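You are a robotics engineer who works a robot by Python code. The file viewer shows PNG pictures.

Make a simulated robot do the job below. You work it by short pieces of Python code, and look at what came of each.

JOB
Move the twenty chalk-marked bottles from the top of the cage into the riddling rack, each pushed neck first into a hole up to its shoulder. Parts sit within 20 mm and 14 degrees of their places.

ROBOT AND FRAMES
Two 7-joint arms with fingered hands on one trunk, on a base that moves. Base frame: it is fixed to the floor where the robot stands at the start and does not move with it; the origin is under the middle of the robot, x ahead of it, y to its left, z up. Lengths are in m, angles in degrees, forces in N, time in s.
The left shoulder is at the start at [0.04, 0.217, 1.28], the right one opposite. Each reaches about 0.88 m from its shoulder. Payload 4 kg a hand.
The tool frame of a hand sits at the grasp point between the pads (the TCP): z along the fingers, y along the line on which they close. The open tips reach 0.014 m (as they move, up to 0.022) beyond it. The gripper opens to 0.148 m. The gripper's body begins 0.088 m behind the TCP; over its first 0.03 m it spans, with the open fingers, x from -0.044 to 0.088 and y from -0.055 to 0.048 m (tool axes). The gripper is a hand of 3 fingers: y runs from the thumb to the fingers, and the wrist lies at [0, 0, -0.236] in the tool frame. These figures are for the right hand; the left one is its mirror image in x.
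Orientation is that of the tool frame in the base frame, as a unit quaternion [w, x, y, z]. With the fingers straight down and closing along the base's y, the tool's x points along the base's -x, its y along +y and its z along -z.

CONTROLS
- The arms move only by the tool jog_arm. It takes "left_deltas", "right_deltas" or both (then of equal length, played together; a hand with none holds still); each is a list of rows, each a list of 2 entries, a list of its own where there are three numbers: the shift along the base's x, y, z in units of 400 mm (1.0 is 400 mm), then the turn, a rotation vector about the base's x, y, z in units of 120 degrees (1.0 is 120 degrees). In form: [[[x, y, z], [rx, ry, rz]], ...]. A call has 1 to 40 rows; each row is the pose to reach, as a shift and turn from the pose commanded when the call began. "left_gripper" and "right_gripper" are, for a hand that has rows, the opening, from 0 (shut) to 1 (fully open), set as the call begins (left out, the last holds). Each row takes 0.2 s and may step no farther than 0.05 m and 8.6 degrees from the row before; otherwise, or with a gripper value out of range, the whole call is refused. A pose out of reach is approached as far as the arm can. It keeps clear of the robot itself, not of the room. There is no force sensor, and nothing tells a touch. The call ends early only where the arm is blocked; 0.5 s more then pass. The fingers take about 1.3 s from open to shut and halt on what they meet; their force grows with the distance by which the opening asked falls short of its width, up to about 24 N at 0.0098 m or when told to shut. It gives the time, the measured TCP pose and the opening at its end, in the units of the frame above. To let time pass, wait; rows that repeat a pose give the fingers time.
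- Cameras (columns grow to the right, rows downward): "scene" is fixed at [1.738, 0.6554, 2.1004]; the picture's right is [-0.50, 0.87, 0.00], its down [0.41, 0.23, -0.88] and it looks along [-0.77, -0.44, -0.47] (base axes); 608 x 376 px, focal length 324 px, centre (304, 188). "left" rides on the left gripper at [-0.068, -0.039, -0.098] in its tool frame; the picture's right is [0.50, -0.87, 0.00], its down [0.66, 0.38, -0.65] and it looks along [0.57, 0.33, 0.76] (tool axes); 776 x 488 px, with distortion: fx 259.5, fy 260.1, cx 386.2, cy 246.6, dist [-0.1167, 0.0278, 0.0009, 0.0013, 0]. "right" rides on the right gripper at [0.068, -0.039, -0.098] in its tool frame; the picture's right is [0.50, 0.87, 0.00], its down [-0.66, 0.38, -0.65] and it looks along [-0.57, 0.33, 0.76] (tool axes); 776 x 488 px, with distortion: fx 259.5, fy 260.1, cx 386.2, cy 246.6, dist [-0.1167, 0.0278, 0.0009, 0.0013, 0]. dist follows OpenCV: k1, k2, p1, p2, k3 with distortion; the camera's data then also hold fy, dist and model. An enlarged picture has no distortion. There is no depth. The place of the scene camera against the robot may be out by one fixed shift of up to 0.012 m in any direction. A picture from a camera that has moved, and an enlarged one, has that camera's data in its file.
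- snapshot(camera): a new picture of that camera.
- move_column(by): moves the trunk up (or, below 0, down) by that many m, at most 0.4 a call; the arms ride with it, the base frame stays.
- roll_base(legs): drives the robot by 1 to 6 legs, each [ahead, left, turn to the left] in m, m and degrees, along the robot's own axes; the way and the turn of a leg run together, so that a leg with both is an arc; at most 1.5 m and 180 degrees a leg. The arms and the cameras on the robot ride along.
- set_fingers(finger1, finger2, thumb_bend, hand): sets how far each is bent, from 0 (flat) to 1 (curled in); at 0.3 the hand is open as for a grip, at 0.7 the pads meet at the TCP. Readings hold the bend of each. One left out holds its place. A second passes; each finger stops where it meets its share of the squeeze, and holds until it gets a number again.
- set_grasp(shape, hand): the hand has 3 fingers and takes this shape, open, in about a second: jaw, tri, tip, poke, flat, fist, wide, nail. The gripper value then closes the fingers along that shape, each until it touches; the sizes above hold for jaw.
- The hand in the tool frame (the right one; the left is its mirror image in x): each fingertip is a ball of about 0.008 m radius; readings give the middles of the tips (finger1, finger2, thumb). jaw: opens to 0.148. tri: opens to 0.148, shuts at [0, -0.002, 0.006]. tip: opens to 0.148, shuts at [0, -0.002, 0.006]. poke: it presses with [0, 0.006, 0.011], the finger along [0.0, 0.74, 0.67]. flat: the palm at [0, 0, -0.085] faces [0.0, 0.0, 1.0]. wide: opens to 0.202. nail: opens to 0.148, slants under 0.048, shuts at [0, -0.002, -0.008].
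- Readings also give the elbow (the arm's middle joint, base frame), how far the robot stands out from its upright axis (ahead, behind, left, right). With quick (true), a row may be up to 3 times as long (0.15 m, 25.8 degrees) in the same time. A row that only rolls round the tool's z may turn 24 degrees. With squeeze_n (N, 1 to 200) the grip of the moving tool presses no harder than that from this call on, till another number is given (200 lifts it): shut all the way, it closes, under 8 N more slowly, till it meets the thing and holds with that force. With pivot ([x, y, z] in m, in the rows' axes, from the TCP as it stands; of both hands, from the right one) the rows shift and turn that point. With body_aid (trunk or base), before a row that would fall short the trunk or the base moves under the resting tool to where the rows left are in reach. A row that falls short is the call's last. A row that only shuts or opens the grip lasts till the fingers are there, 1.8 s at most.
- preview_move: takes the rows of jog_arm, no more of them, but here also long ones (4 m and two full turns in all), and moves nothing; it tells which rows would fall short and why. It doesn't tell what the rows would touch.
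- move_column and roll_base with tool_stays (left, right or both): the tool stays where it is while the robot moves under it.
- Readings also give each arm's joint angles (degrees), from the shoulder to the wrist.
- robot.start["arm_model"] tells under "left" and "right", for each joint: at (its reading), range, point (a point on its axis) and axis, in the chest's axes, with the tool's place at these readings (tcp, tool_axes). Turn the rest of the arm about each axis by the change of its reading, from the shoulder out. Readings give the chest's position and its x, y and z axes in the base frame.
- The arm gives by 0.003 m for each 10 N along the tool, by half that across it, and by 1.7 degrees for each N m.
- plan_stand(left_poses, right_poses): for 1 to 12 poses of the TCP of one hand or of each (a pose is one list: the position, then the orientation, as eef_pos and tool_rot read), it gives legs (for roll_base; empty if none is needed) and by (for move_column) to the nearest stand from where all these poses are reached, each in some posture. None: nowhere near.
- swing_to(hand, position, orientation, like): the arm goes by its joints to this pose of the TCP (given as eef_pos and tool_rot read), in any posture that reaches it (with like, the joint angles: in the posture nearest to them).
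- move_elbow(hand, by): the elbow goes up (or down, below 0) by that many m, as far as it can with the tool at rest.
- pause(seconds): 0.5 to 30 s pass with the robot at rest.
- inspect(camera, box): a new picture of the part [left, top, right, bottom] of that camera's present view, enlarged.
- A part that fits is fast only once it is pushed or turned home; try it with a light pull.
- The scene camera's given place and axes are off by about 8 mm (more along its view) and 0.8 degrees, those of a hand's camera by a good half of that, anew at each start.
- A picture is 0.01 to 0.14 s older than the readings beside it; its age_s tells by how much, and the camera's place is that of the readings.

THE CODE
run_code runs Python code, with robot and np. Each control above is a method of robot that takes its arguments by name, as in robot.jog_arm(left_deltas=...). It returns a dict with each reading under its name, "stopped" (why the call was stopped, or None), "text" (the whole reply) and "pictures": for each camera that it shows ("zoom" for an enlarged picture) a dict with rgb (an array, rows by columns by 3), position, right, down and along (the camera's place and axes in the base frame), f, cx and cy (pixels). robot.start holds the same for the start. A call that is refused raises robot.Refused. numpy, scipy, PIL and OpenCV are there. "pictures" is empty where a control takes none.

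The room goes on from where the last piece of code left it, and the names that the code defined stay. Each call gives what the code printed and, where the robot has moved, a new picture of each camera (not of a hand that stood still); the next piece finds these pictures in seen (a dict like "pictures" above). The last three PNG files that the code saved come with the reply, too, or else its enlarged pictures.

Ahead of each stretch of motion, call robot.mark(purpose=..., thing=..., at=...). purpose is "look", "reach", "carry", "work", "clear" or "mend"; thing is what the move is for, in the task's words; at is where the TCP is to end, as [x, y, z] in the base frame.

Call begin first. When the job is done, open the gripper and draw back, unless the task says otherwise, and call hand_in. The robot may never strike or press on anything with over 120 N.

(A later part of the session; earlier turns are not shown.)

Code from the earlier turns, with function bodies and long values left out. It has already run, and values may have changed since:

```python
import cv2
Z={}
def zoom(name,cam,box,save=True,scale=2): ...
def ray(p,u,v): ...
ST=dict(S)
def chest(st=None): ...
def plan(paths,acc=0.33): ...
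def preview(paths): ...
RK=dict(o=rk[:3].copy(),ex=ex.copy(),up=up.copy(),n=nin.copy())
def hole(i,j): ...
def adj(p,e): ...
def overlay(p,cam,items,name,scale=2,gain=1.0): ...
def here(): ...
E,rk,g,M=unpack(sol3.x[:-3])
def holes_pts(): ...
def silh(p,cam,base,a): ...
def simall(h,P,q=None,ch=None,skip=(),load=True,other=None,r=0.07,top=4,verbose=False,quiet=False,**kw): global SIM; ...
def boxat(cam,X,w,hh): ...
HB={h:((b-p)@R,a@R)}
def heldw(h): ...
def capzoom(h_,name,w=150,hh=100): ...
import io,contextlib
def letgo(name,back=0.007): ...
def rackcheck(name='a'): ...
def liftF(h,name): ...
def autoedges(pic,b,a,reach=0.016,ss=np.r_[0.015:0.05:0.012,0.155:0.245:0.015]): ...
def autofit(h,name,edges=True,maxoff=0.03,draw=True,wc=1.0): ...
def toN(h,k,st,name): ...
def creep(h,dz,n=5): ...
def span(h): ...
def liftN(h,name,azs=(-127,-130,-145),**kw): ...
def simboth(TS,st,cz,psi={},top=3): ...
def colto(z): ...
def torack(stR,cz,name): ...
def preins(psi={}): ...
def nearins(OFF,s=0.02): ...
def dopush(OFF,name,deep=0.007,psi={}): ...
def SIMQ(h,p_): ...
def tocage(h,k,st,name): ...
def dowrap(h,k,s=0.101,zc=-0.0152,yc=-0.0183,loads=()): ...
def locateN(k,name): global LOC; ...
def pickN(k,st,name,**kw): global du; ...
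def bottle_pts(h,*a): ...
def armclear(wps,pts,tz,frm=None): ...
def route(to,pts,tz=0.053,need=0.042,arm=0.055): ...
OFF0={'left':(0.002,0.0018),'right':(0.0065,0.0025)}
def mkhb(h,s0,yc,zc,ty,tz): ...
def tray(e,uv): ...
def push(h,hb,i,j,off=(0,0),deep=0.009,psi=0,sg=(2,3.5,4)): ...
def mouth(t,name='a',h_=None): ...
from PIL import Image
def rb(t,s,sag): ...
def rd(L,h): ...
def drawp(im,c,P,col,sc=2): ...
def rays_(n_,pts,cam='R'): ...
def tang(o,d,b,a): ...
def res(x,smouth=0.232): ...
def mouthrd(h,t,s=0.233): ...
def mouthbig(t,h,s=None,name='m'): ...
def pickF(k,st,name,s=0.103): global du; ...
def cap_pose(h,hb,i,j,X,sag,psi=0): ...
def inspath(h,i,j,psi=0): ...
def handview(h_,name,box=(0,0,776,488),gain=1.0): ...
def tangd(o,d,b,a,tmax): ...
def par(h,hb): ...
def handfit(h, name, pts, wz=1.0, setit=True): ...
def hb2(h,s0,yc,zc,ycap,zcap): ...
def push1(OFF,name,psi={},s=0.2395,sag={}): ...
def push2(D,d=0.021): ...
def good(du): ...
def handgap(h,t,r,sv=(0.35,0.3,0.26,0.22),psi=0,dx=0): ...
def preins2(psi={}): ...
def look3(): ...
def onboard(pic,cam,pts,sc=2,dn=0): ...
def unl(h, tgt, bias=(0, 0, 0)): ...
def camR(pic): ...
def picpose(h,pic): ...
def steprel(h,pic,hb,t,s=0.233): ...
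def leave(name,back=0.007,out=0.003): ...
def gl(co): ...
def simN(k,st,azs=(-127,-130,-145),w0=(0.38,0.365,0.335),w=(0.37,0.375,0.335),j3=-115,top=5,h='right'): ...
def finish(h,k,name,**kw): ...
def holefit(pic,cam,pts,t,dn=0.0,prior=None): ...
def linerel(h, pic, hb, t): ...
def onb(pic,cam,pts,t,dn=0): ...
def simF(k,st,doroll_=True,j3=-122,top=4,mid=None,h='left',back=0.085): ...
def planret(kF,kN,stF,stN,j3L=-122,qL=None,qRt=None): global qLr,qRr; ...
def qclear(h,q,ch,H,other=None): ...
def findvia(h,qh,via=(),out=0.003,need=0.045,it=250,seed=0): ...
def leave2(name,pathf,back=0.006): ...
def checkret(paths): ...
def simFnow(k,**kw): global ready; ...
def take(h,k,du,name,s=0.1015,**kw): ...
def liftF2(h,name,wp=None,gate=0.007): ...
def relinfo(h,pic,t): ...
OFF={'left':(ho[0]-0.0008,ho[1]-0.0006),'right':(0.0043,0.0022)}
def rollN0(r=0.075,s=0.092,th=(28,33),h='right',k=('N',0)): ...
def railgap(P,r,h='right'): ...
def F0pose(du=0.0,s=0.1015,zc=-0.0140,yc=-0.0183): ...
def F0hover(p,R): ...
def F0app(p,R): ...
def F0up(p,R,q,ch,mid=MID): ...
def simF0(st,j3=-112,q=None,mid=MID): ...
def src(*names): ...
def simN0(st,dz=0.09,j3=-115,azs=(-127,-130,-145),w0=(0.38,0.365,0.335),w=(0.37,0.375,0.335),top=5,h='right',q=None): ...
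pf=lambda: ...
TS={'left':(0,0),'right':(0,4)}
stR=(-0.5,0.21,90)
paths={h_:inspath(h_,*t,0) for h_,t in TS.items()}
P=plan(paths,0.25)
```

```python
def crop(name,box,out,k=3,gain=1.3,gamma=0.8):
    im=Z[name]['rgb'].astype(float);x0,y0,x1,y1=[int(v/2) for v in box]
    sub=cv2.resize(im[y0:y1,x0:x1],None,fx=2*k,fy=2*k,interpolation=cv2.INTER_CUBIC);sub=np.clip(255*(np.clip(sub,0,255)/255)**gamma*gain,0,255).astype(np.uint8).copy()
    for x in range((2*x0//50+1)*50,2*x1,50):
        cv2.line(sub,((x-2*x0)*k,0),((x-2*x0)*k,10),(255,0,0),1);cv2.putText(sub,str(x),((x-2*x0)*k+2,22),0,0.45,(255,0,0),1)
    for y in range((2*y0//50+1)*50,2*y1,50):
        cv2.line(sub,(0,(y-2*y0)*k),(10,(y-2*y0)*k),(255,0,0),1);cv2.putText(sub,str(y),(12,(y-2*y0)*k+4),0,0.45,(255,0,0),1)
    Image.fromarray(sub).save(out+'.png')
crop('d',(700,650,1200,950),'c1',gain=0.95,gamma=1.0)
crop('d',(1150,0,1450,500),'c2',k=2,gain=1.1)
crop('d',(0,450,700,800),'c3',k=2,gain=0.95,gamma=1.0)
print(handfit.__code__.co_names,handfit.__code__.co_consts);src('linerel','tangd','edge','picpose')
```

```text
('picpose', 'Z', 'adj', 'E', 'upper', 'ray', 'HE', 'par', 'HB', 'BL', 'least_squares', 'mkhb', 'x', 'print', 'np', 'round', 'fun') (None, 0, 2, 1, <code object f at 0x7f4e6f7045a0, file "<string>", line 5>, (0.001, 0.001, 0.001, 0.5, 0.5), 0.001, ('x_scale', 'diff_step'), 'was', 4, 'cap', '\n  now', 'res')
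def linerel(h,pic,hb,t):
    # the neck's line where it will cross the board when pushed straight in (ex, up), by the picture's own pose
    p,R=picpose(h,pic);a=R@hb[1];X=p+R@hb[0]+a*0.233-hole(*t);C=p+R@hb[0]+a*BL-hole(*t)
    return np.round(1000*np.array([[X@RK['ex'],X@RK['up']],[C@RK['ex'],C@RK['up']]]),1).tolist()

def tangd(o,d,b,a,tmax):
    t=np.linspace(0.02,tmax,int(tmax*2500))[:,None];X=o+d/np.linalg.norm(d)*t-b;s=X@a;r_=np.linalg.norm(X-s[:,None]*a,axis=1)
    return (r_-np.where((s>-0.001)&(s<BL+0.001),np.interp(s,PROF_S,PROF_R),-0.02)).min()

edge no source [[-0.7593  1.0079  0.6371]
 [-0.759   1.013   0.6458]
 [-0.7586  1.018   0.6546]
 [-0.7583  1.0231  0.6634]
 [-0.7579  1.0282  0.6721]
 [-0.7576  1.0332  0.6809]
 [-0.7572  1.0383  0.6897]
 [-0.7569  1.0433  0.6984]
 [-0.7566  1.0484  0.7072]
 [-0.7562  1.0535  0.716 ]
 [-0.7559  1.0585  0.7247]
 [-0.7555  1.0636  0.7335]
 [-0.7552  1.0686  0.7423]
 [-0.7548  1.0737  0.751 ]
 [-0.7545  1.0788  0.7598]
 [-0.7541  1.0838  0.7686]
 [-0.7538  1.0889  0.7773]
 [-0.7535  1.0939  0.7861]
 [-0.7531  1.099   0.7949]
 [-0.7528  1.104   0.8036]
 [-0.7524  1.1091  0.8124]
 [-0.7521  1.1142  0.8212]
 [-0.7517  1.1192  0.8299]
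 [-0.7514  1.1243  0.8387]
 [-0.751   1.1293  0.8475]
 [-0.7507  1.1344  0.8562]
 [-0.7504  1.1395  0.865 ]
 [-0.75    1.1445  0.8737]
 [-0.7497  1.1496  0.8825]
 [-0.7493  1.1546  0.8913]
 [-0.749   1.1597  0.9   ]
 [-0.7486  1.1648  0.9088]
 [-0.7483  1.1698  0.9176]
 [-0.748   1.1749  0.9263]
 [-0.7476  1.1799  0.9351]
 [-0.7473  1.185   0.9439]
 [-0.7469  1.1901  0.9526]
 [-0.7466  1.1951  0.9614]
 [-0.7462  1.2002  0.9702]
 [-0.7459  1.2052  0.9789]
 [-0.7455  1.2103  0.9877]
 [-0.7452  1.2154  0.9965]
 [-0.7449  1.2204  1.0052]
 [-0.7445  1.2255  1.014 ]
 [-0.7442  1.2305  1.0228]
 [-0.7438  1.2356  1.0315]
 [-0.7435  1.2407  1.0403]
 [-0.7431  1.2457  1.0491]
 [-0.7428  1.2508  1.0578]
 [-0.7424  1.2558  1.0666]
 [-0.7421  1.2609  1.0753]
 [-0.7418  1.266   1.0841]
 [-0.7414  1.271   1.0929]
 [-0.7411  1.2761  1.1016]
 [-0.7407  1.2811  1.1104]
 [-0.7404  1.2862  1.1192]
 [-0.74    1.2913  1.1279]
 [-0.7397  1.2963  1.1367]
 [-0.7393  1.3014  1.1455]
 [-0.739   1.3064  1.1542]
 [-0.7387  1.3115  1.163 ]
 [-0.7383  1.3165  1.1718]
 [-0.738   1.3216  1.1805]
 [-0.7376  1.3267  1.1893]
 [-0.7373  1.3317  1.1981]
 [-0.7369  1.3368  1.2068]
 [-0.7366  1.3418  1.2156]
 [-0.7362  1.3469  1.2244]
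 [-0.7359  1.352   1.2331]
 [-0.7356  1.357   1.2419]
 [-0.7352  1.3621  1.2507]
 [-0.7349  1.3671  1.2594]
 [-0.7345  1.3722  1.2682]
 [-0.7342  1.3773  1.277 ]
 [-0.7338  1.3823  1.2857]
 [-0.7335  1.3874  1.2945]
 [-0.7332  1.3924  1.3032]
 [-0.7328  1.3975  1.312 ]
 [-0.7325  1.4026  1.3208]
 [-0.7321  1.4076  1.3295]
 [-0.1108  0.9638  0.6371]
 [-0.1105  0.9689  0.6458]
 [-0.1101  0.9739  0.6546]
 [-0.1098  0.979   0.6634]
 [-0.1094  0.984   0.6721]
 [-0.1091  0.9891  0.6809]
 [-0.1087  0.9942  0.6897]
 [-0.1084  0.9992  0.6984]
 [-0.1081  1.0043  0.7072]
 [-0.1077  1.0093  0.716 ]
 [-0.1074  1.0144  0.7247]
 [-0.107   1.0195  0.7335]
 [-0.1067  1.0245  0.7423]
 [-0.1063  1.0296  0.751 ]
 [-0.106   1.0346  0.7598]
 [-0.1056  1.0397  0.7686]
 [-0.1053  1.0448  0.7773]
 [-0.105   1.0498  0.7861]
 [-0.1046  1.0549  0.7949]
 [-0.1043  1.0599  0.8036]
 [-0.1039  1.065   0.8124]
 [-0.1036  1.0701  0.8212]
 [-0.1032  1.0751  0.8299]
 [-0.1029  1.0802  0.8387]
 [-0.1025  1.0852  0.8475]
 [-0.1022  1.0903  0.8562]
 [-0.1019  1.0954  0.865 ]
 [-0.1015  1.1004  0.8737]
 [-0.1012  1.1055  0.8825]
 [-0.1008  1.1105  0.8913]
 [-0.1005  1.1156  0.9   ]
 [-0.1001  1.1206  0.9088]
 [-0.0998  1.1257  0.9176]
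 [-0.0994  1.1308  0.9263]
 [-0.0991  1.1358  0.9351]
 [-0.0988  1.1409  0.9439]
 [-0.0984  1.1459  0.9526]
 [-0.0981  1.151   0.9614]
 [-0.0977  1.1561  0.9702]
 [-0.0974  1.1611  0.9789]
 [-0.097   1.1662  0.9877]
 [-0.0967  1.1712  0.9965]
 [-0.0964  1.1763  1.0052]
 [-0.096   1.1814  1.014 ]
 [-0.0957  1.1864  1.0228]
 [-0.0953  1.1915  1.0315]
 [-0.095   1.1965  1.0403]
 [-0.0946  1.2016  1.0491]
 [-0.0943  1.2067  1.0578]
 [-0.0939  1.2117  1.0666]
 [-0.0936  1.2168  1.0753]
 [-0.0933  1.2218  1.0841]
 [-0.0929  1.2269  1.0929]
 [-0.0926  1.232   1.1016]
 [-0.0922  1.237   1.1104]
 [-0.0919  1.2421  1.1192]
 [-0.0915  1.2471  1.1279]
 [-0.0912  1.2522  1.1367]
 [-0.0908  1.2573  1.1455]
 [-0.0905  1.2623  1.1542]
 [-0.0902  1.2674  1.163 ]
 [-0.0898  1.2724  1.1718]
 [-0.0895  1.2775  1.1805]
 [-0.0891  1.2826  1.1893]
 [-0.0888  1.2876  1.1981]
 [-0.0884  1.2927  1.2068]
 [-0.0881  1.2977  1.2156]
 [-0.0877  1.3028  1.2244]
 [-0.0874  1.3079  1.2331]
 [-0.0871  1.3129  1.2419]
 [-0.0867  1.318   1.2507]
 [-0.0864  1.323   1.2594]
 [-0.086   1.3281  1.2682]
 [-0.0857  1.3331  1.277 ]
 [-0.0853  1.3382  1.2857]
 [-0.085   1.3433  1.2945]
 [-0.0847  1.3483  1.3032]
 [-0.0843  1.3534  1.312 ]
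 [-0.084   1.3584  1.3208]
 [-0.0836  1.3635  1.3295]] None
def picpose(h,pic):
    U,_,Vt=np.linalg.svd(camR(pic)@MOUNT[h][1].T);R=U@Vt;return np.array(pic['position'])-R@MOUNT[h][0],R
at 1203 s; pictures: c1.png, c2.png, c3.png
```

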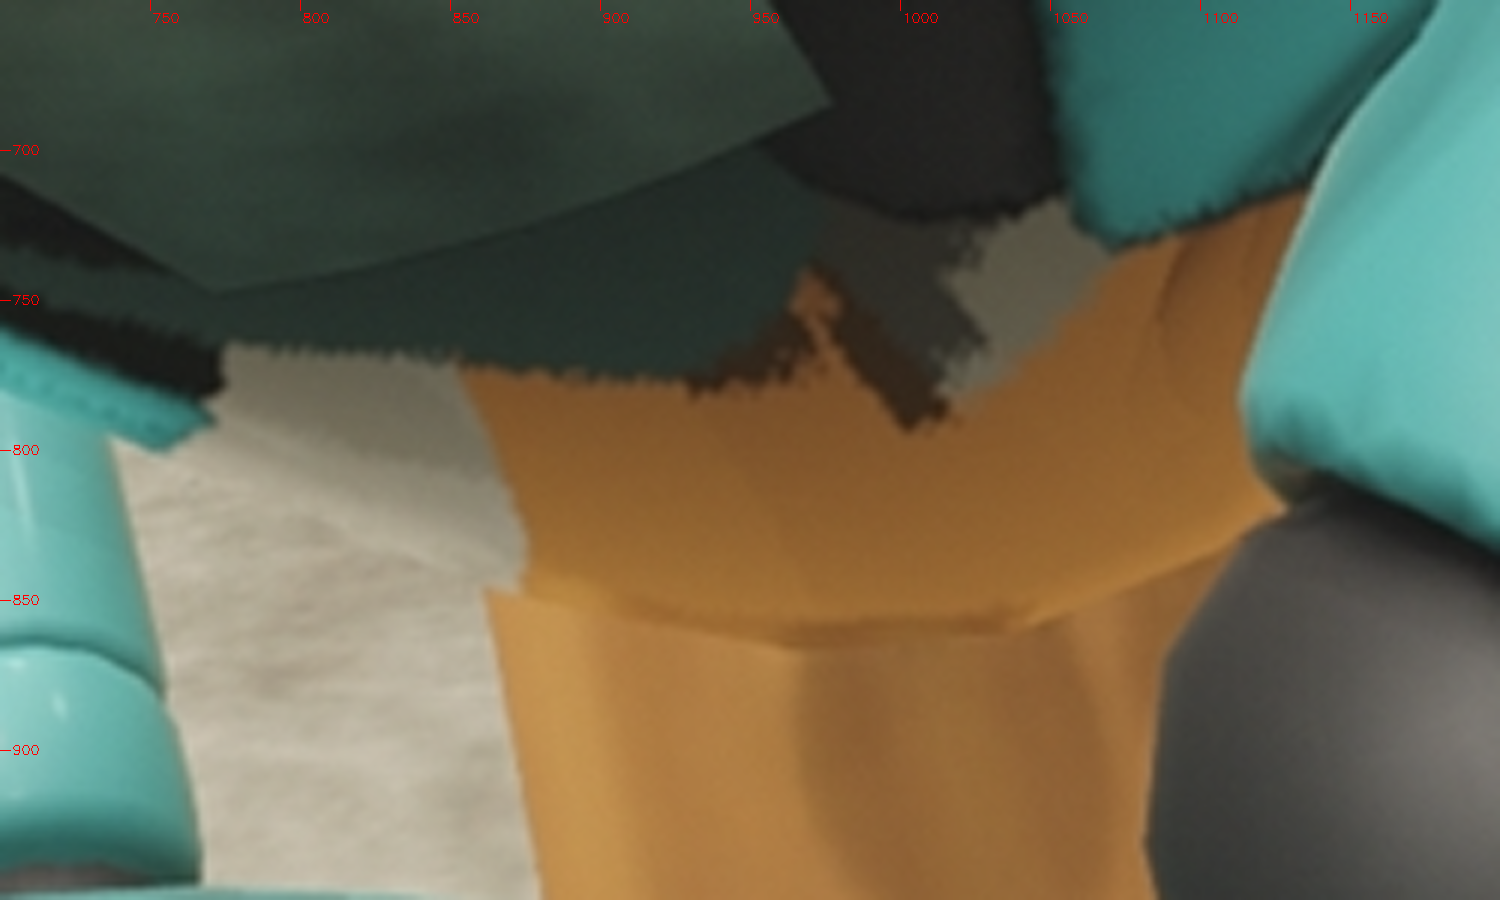

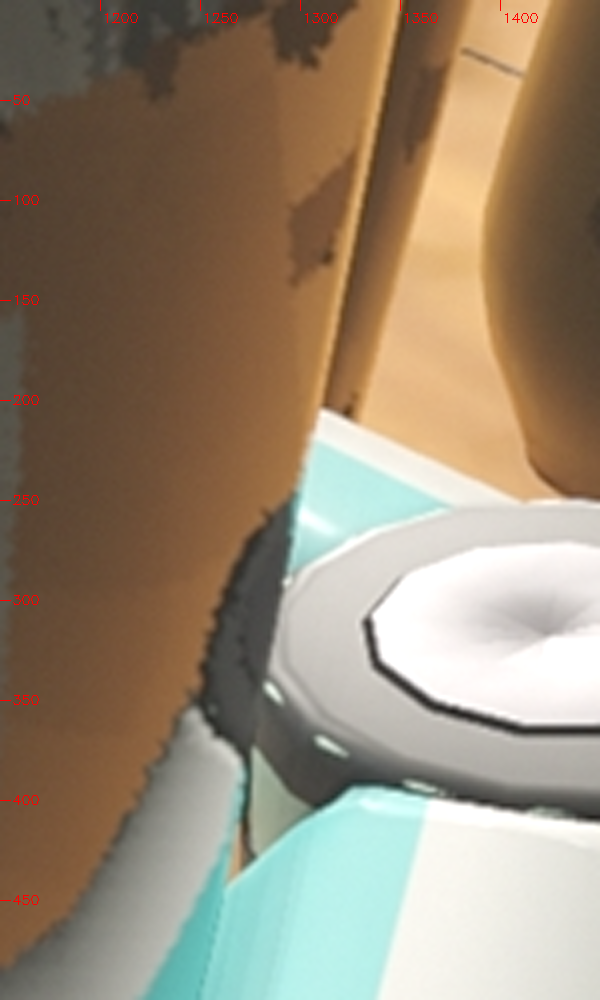

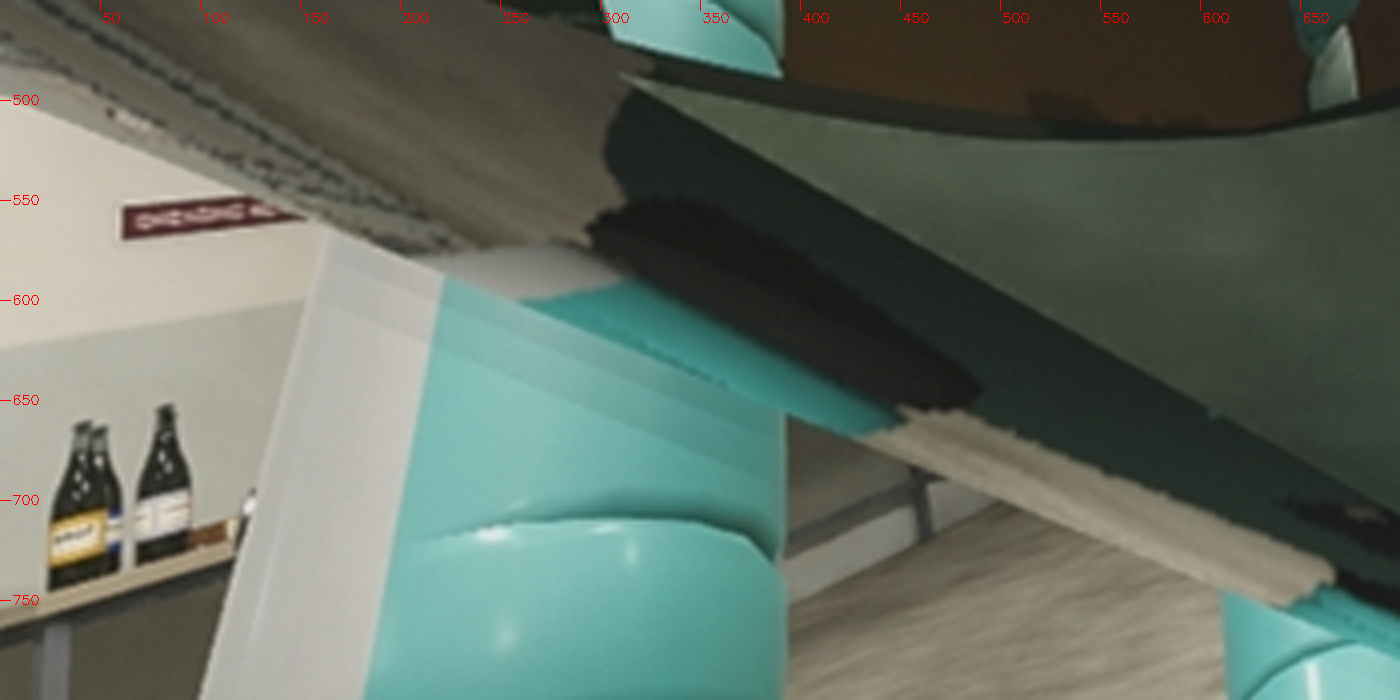

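```python
ptsL=[(20,506),(150,560),(260,601),(400,657),(500,698),(612,745),(753,800),(862,846),(910,857),(965,866),(1040,860),(1085,841),(1112,829),(1347,5),(1330,100),(1311,205),(1296,275),(1268,425)]
hbL=handfit('left','d',ptsL,0.01,False)
hbL3=handfit('left','d',ptsL,0.3,False)
crop('e',(300,620,800,900),'c1',gain=0.95,gamma=1.0)
crop('e',(750,250,1552,720),'c2',k=2,gain=1.0,gamma=1.0)
with contextlib.redirect_stdout(io.StringIO()): zoom('a','scene',boxat('scene',hole(0,4)-0.09*RK['n'],64,42),save=False)
overlay(Z['a'],'S',[(silh(Z['a'],'S',*heldw('right')),(255,0,0)),(holes_pts(),(0,255,255))],'oa',gain=1.2,scale=2)
```

```text
left was [ 0.102  -0.018  -0.031   0.5307  5.3143] cap [ 0.2141 -0.016  -0.0111] 
  now [ 0.1025 -0.0168 -0.0324  1.5818  4.1637] cap [ 0.2138 -0.0109 -0.0168] res [-0.   0.1 -0.1 -0.2 -0.1  0.3  0.1  0.8 -0.6 -0.3  0.2 -0.4  0.2 -0.3 -0.1  0.1  0.1  0.5  0.3 -0.   0. ]
left was [ 0.102  -0.018  -0.031   0.5307  5.3143] cap [ 0.2141 -0.016  -0.0111] 
  now [ 0.1022 -0.0168 -0.0323  1.6118  4.1891] cap [ 0.2142 -0.0108 -0.0167] res [-0.1  0.1 -0.2 -0.2 -0.1  0.3  0.1  0.8 -0.6 -0.3  0.2 -0.4  0.2 -0.3 -0.2  0.1  0.1  0.5  0.1 -0.8  0.1]
at 1203 s; pictures: c1.png, c2.png, oa.png
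```

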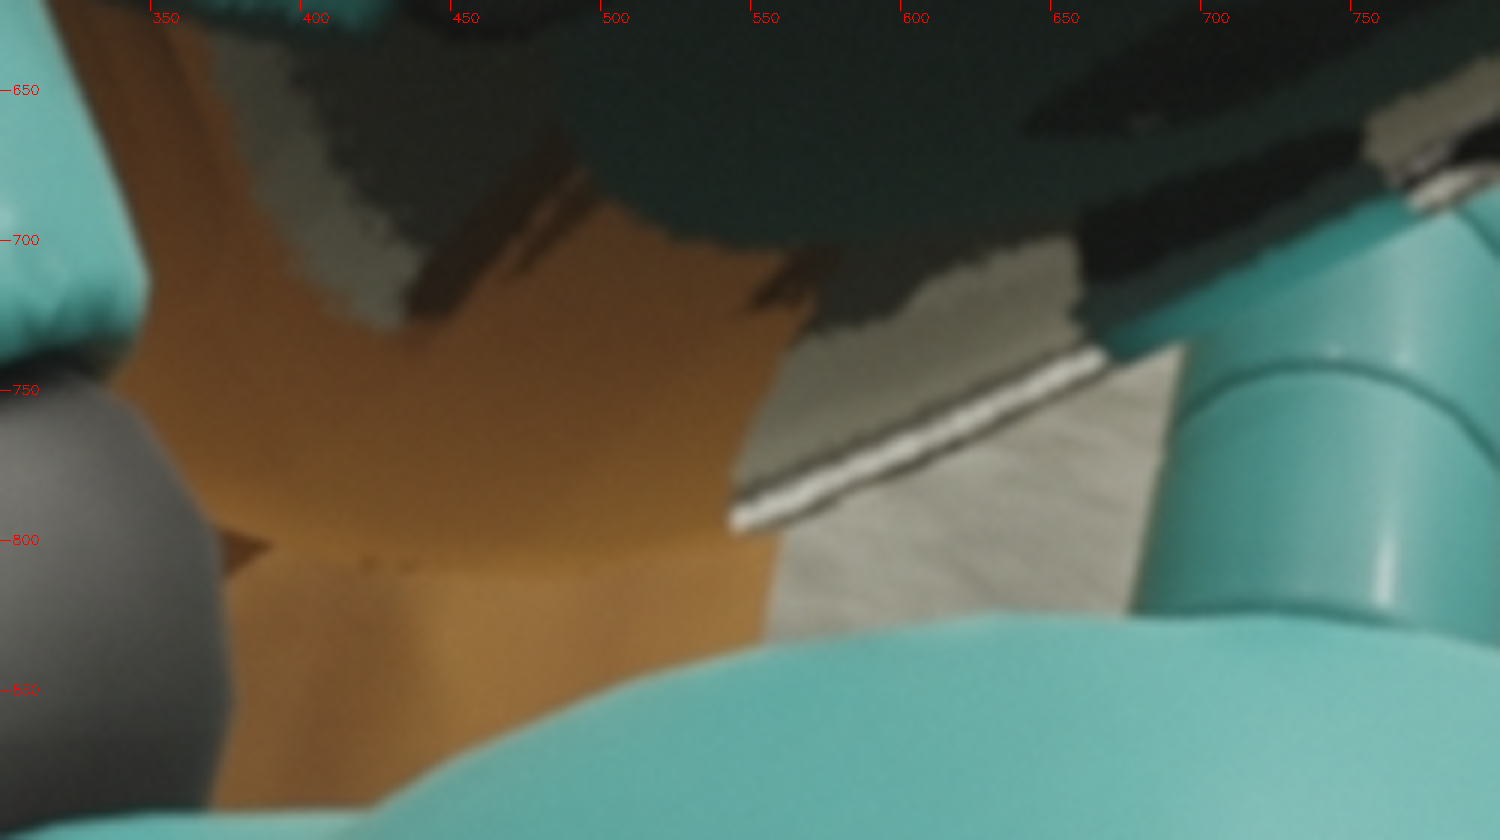

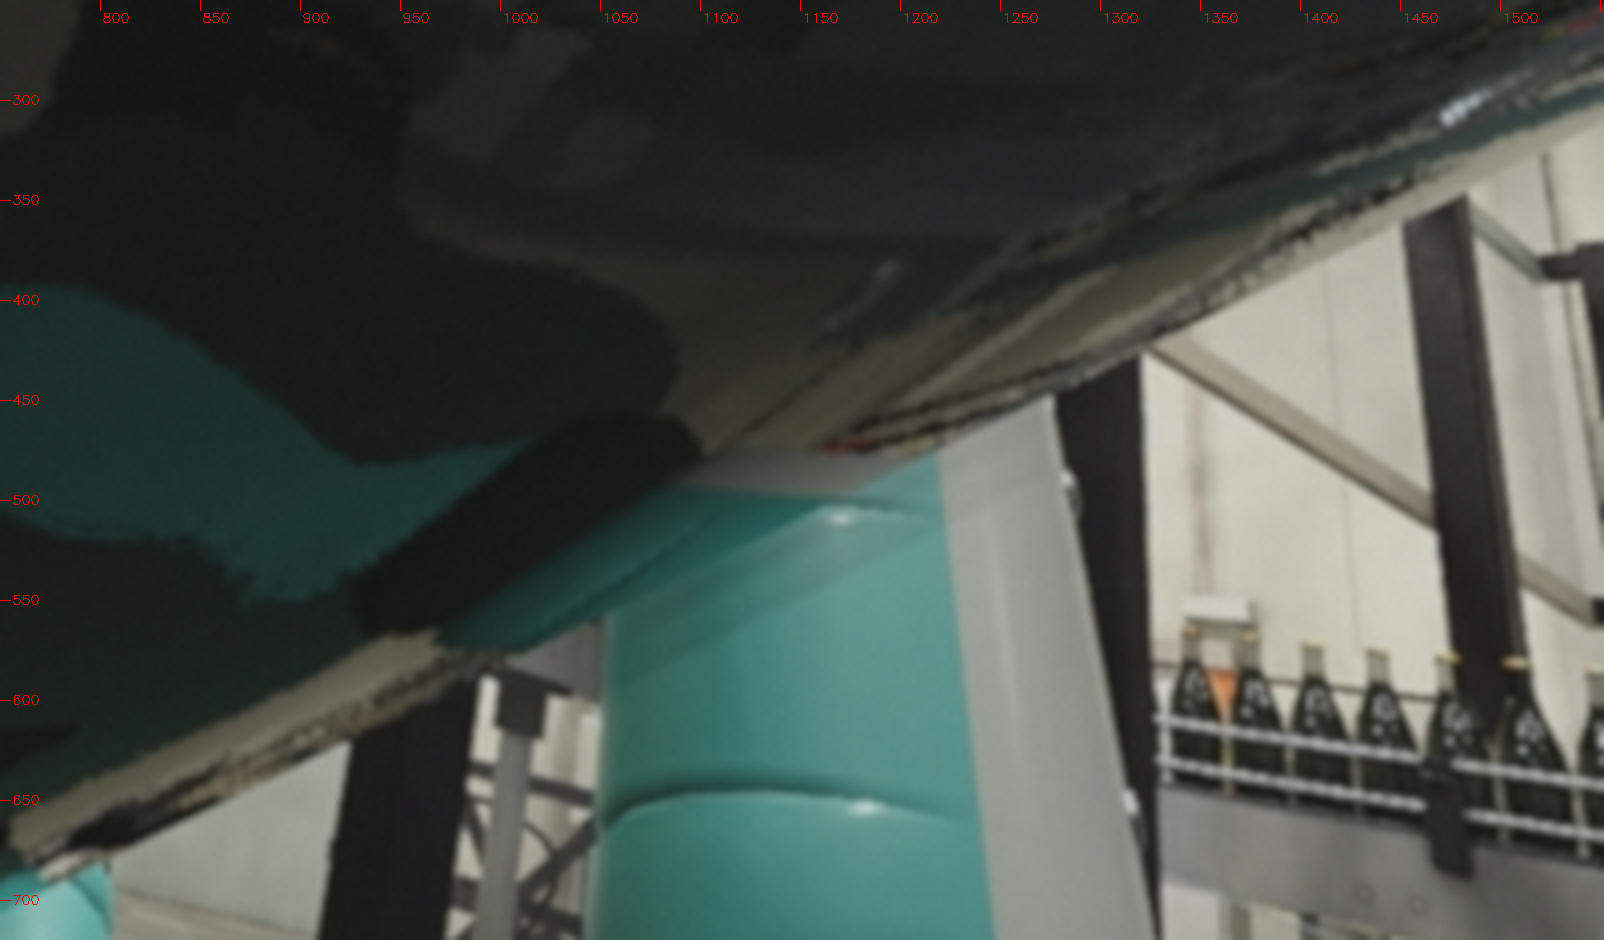

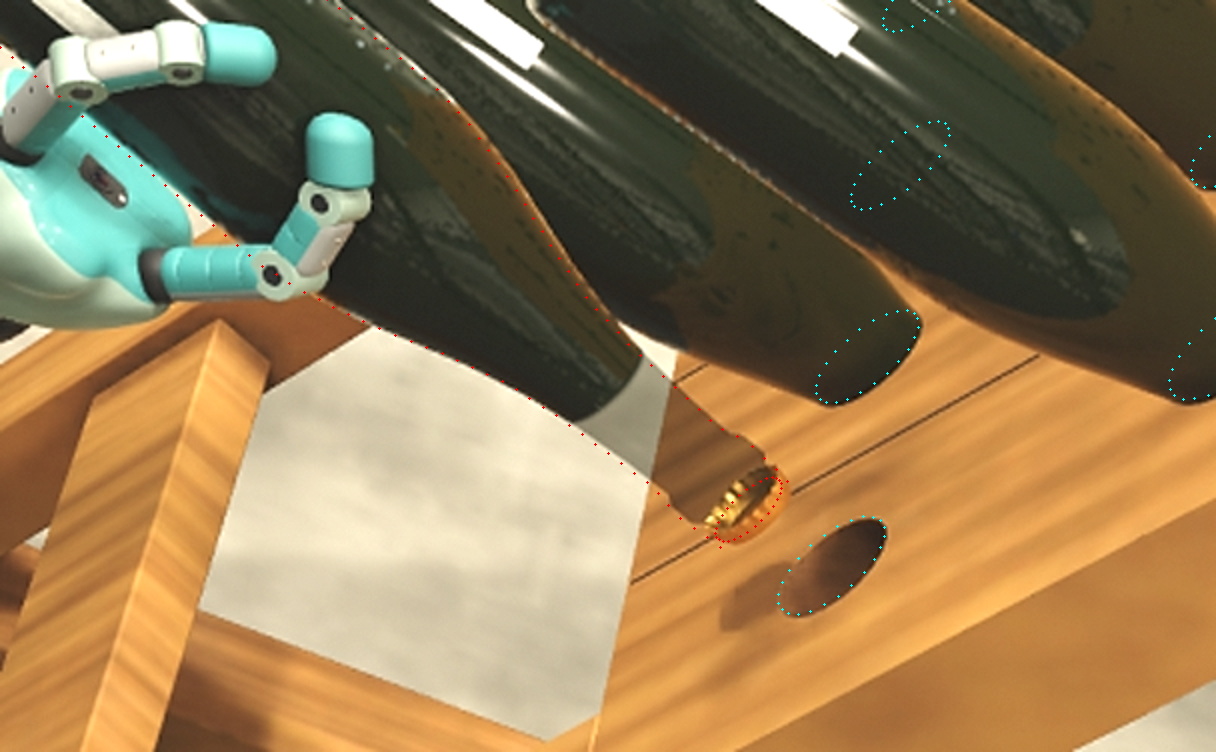

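```python
ptsR=[(375,797),(390,802),(430,809),(480,811),(520,805),(560,795),(620,770),(695,734),(783,692),(925,620),(1052,560),(1219,477),(1320,426),(1483,347),(226,5),(227,100),(229,180),(229,300),(230,400)]
hbR=handfit('right','e',ptsR,0.01,False);hbR3=handfit('right','e',ptsR,0.3,False)
def onbd(pic,cam,pts,dn=0.0):
    c=adj(pic,E[cam]);X=RK['o']+dn*RK['n'];o=[]
    for u,v in pts:
        o_,d=ray(c,u/2,v/2);y=o_+d*((X-o_)@RK['n'])/(d@RK['n'])-RK['o'];o.append([y@RK['ex'],y@RK['up']])
    return np.round(1000*np.array(o),1)
print('holes',[np.round(1000*np.array([(hole(*t)-RK['o'])@RK[k_] for k_ in('ex','up','n')]),1) for t in((0,0),(0,4),(1,1))])
print('left edge, left cam',onbd(Z['d'],'L',[(862,848),(870,895),(880,948)]))
print('right edge, right cam',onbd(Z['e'],'R',[(560,798),(554,835)]))
print('right edge, scene',onbd(Z['a'],'S',[(740,750),(960,632),(1210,502)]))
print('hole04 right cam',onbd(Z['e'],'R',[(376,812),(390,802)]))
print('bottom edge scene',onbd(Z['a'],'S',[(678,355),(650,485),(632,580),(600,715)]))
HB['left']=hbL;HB['right']=hbR3
relinfo('left',Z['d'],(0,0));relinfo('right',Z['e'],(0,4))
print(OFF0,OFF)
```

```text
right was [ 0.102  -0.016  -0.031  -0.798   3.4598] cap [-0.2146 -0.019  -0.018 ] 
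  now [ 0.1026 -0.0147 -0.0309  0.1622  4.3657] cap [-0.2137 -0.0141 -0.0146] res [ 0.4  0.3 -0.3 -0.4 -0.8 -0.3  0.5  0.5  0.6 -0.1  0.2 -0.1 -0.3 -0.3  0.   0.  -0.1  0.   0.   0.3  0.  -0. ]
right was [ 0.102  -0.016  -0.031  -0.798   3.4598] cap [-0.2146 -0.019  -0.018 ] 
  now [ 0.1025 -0.0147 -0.0309  0.1735  4.3745] cap [-0.2139 -0.014  -0.0146] res [ 0.4  0.3 -0.3 -0.5 -0.8 -0.3  0.5  0.5  0.6 -0.   0.2 -0.1 -0.3 -0.2  0.   0.  -0.1  0.   0.   0.2  0.5 -0.2]
holes [array([-250.,   -0.,   -0.]), array([250.,   0.,   0.]), array([-125.,  160.,    0.])]
left edge, left cam [[-328.3  -21.9]
 [-328.7  -35.8]
 [-328.7  -50.2]]
right edge, right cam [[337.6  -3. ]
 [338.1 -15.2]]
right edge, scene [[333.3 -27.3]
 [332.3  62.6]
 [333.5 158.7]]
hole04 right cam [[270.5 -15. ]
 [274.  -11.6]]
bottom edge scene [[ 44.2 -98.5]
 [127.9 -98.6]
 [187.2 -97.4]
 [265.  -99. ]]
left step by picture [-4.9 -5.4] by reading [-4.3 -6.4] picture-reading [-0.6  1. ]
right step by picture [10.4  0.3] by reading [11.1 -0.1] picture-reading [-0.7  0.4]
{'left': (0.002, 0.0018), 'right': (0.0065, 0.0025)} {'left': (np.float64(0.0020250911211930176), np.float64(0.0005872328011706363)), 'right': (0.0043, 0.0022)}
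at 1203 s; pictures: none, as the robot has not moved
```

```python
OFF={'left':(0.0034,0.0008),'right':(0.0048,0.0018)}
push1(OFF,'bottles 19 and 20',sag={'left':3,'right':3})
mouthbig(TS['right'],'right')
handview('left','d',(150,130,700,476),1.3)
handview('right','e',(120,130,670,476),1.3)
print(ST['left_fingertips'],ST['right_fingertips'],ST['chest position'])
```

```text
{'deg': [53, 34, -83, 70, 50, 107, 21], 'err': 0.0, 'margin': (41.8, 4, 0), 'dq': 5, 'n': 11, 'elb': [-0.9, 0.52, 0.65], 'clear': [('hand-r01', (0.009, 3, 25)), ('hand-board', (0.059, 10, 5)), ('hand-r10', (0.061, 8, 10))]}
{'deg': [32, 21, -29, 67, 20, 72, 53], 'err': 0.0, 'margin': (43.5, 2, 10), 'dq': 5, 'n': 11, 'elb': [-0.18, 0.45, 0.56], 'clear': [('hand-r03', (0.015, 3, 25)), ('hand-board', (0.061, 10, 15)), ('hand-r14', (0.061, 4, 20))]}
left C [-0.7635  0.8515  0.7277] err(tool) mm [1.8 1.9 1. ] deg [0.01 0.33 0.03] w 0.073 q [52.5, 34.8, -81.9, 71.3, 50.1, 106.8, 20.7] elb [-0.9073  0.5145  0.6493] t 1206.3
right C [-0.2316  0.8496  0.7273] err(tool) mm [-1.4  0.4  0.4] deg [-0.11 -0.72 -0.15] w 0.076 q [31.7, 20.9, -28.6, 68.1, 20.6, 70.8, 53.0] elb [-0.1737  0.4479  0.5593] t 1206.3
step vs mouth mm [ 4.2  0.8 -5.3] axis [0.03 2.68]
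step vs mouth mm [ 4.4  0.8 -6.3] axis [-0.08  2.62]
[[-0.0095, 0.0186, -0.0013], [0.0085, 0.0218, -0.0022], [-0.0001, -0.0628, 0.0043]] [[0.0163, 0.0218, 0.0014], [-0.0205, 0.0226, 0.0018], [-0.0001, -0.0655, 0.0046]] [-0.4948, 0.2534, 0.8384]
at 1206 s; pictures: scene, right, left, m.png, od.png, oe.png
```

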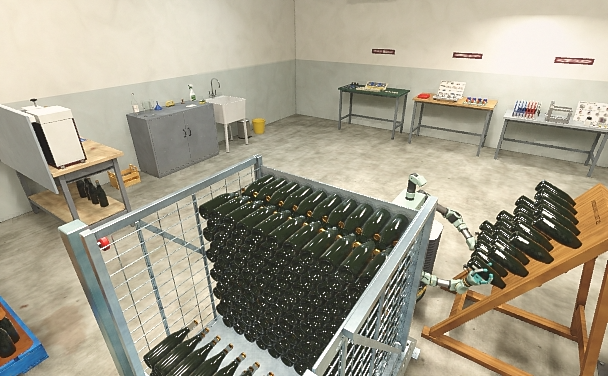

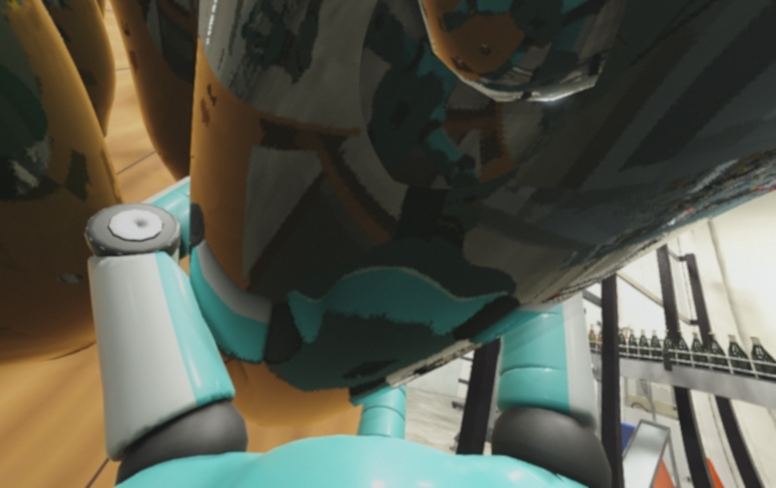

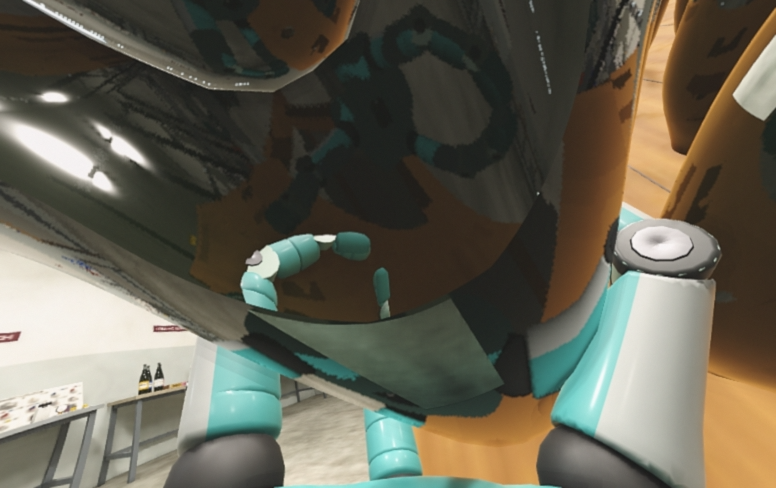

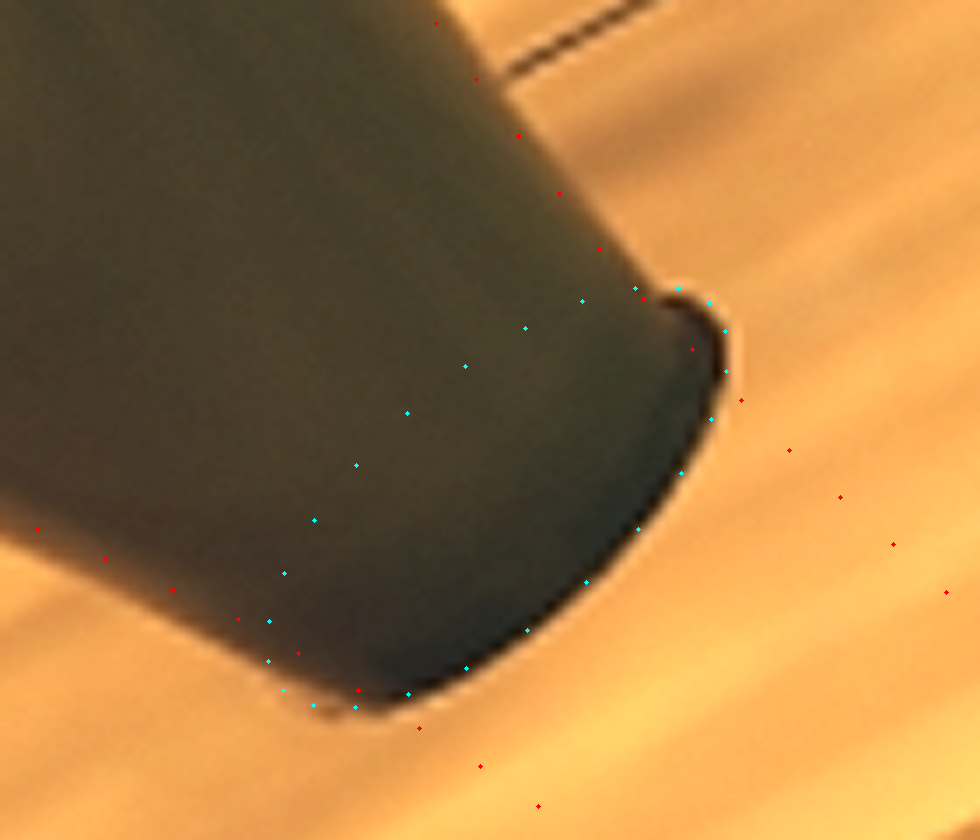

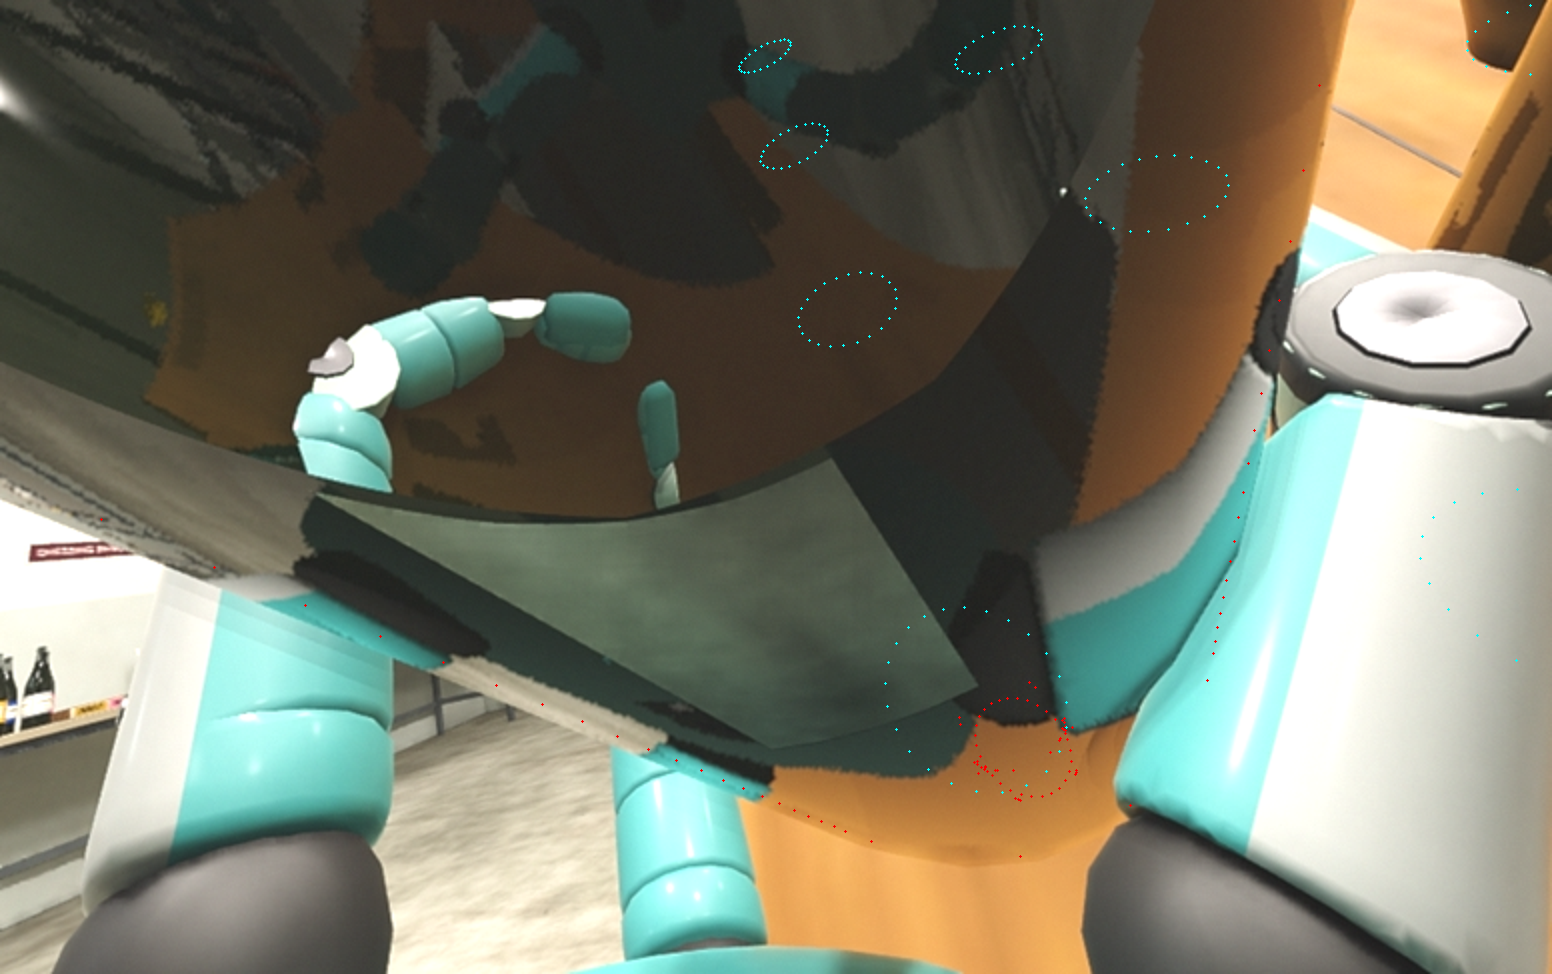

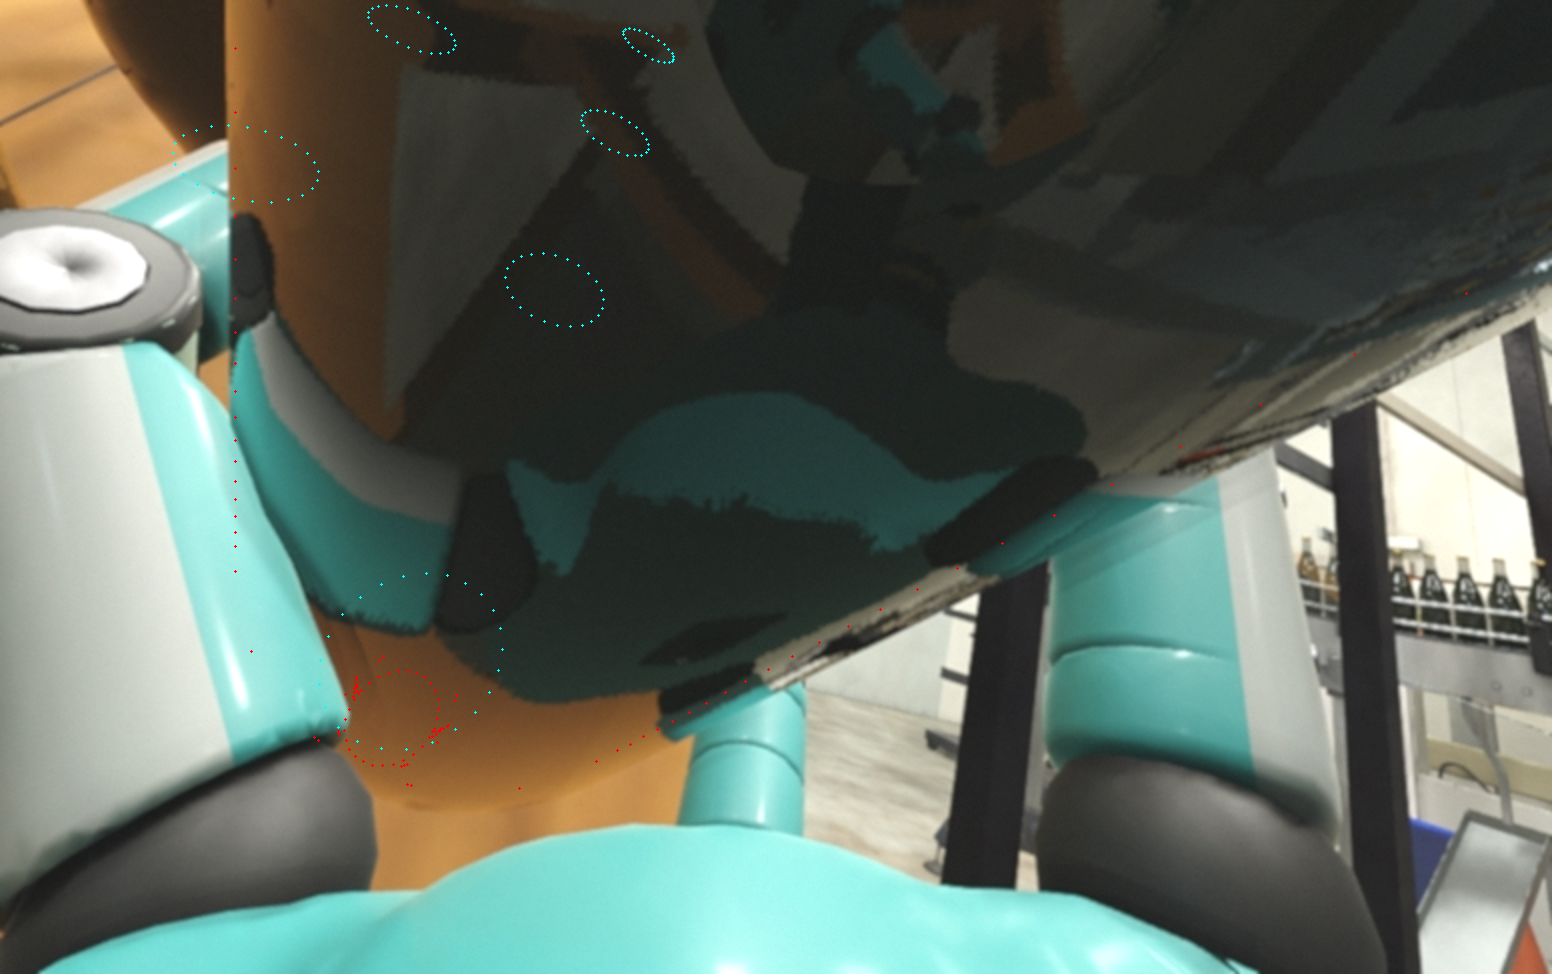

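```python
relinfo('left',Z['d'],(0,0));relinfo('right',Z['e'],(0,4))
print('left edge',onbd(Z['d'],'L',[(738,800),(752,870),(765,940)]))
print('right edge',onbd(Z['e'],'R',[(694,736),(681,822)]))
with contextlib.redirect_stdout(io.StringIO()): zoom('b','left',[620,60,776,200],save=False)
overlay(Z['b'],'L',[(holes_pts(),(0,255,255))],'ob',gain=1.3,scale=2)
with contextlib.redirect_stdout(io.StringIO()): zoom('c','left',[640,300,776,440],save=False)
overlay(Z['c'],'L',[(holes_pts(),(0,255,255))],'oc',gain=1.2,scale=2)
```

```text
left step by picture [4.1 0.3] by reading [4.2 0.8] picture-reading [-0.1 -0.5]
right step by picture [ 5.  -1.1] by reading [4.4 0.8] picture-reading [ 0.6 -1.9]
left edge [[-320.3  -16.8]
 [-317.6  -32.4]
 [-315.6  -46. ]]
right edge [[335.4  -7.1]
 [333.3 -28.8]]
at 1206 s; pictures: ob.png, oc.png
```

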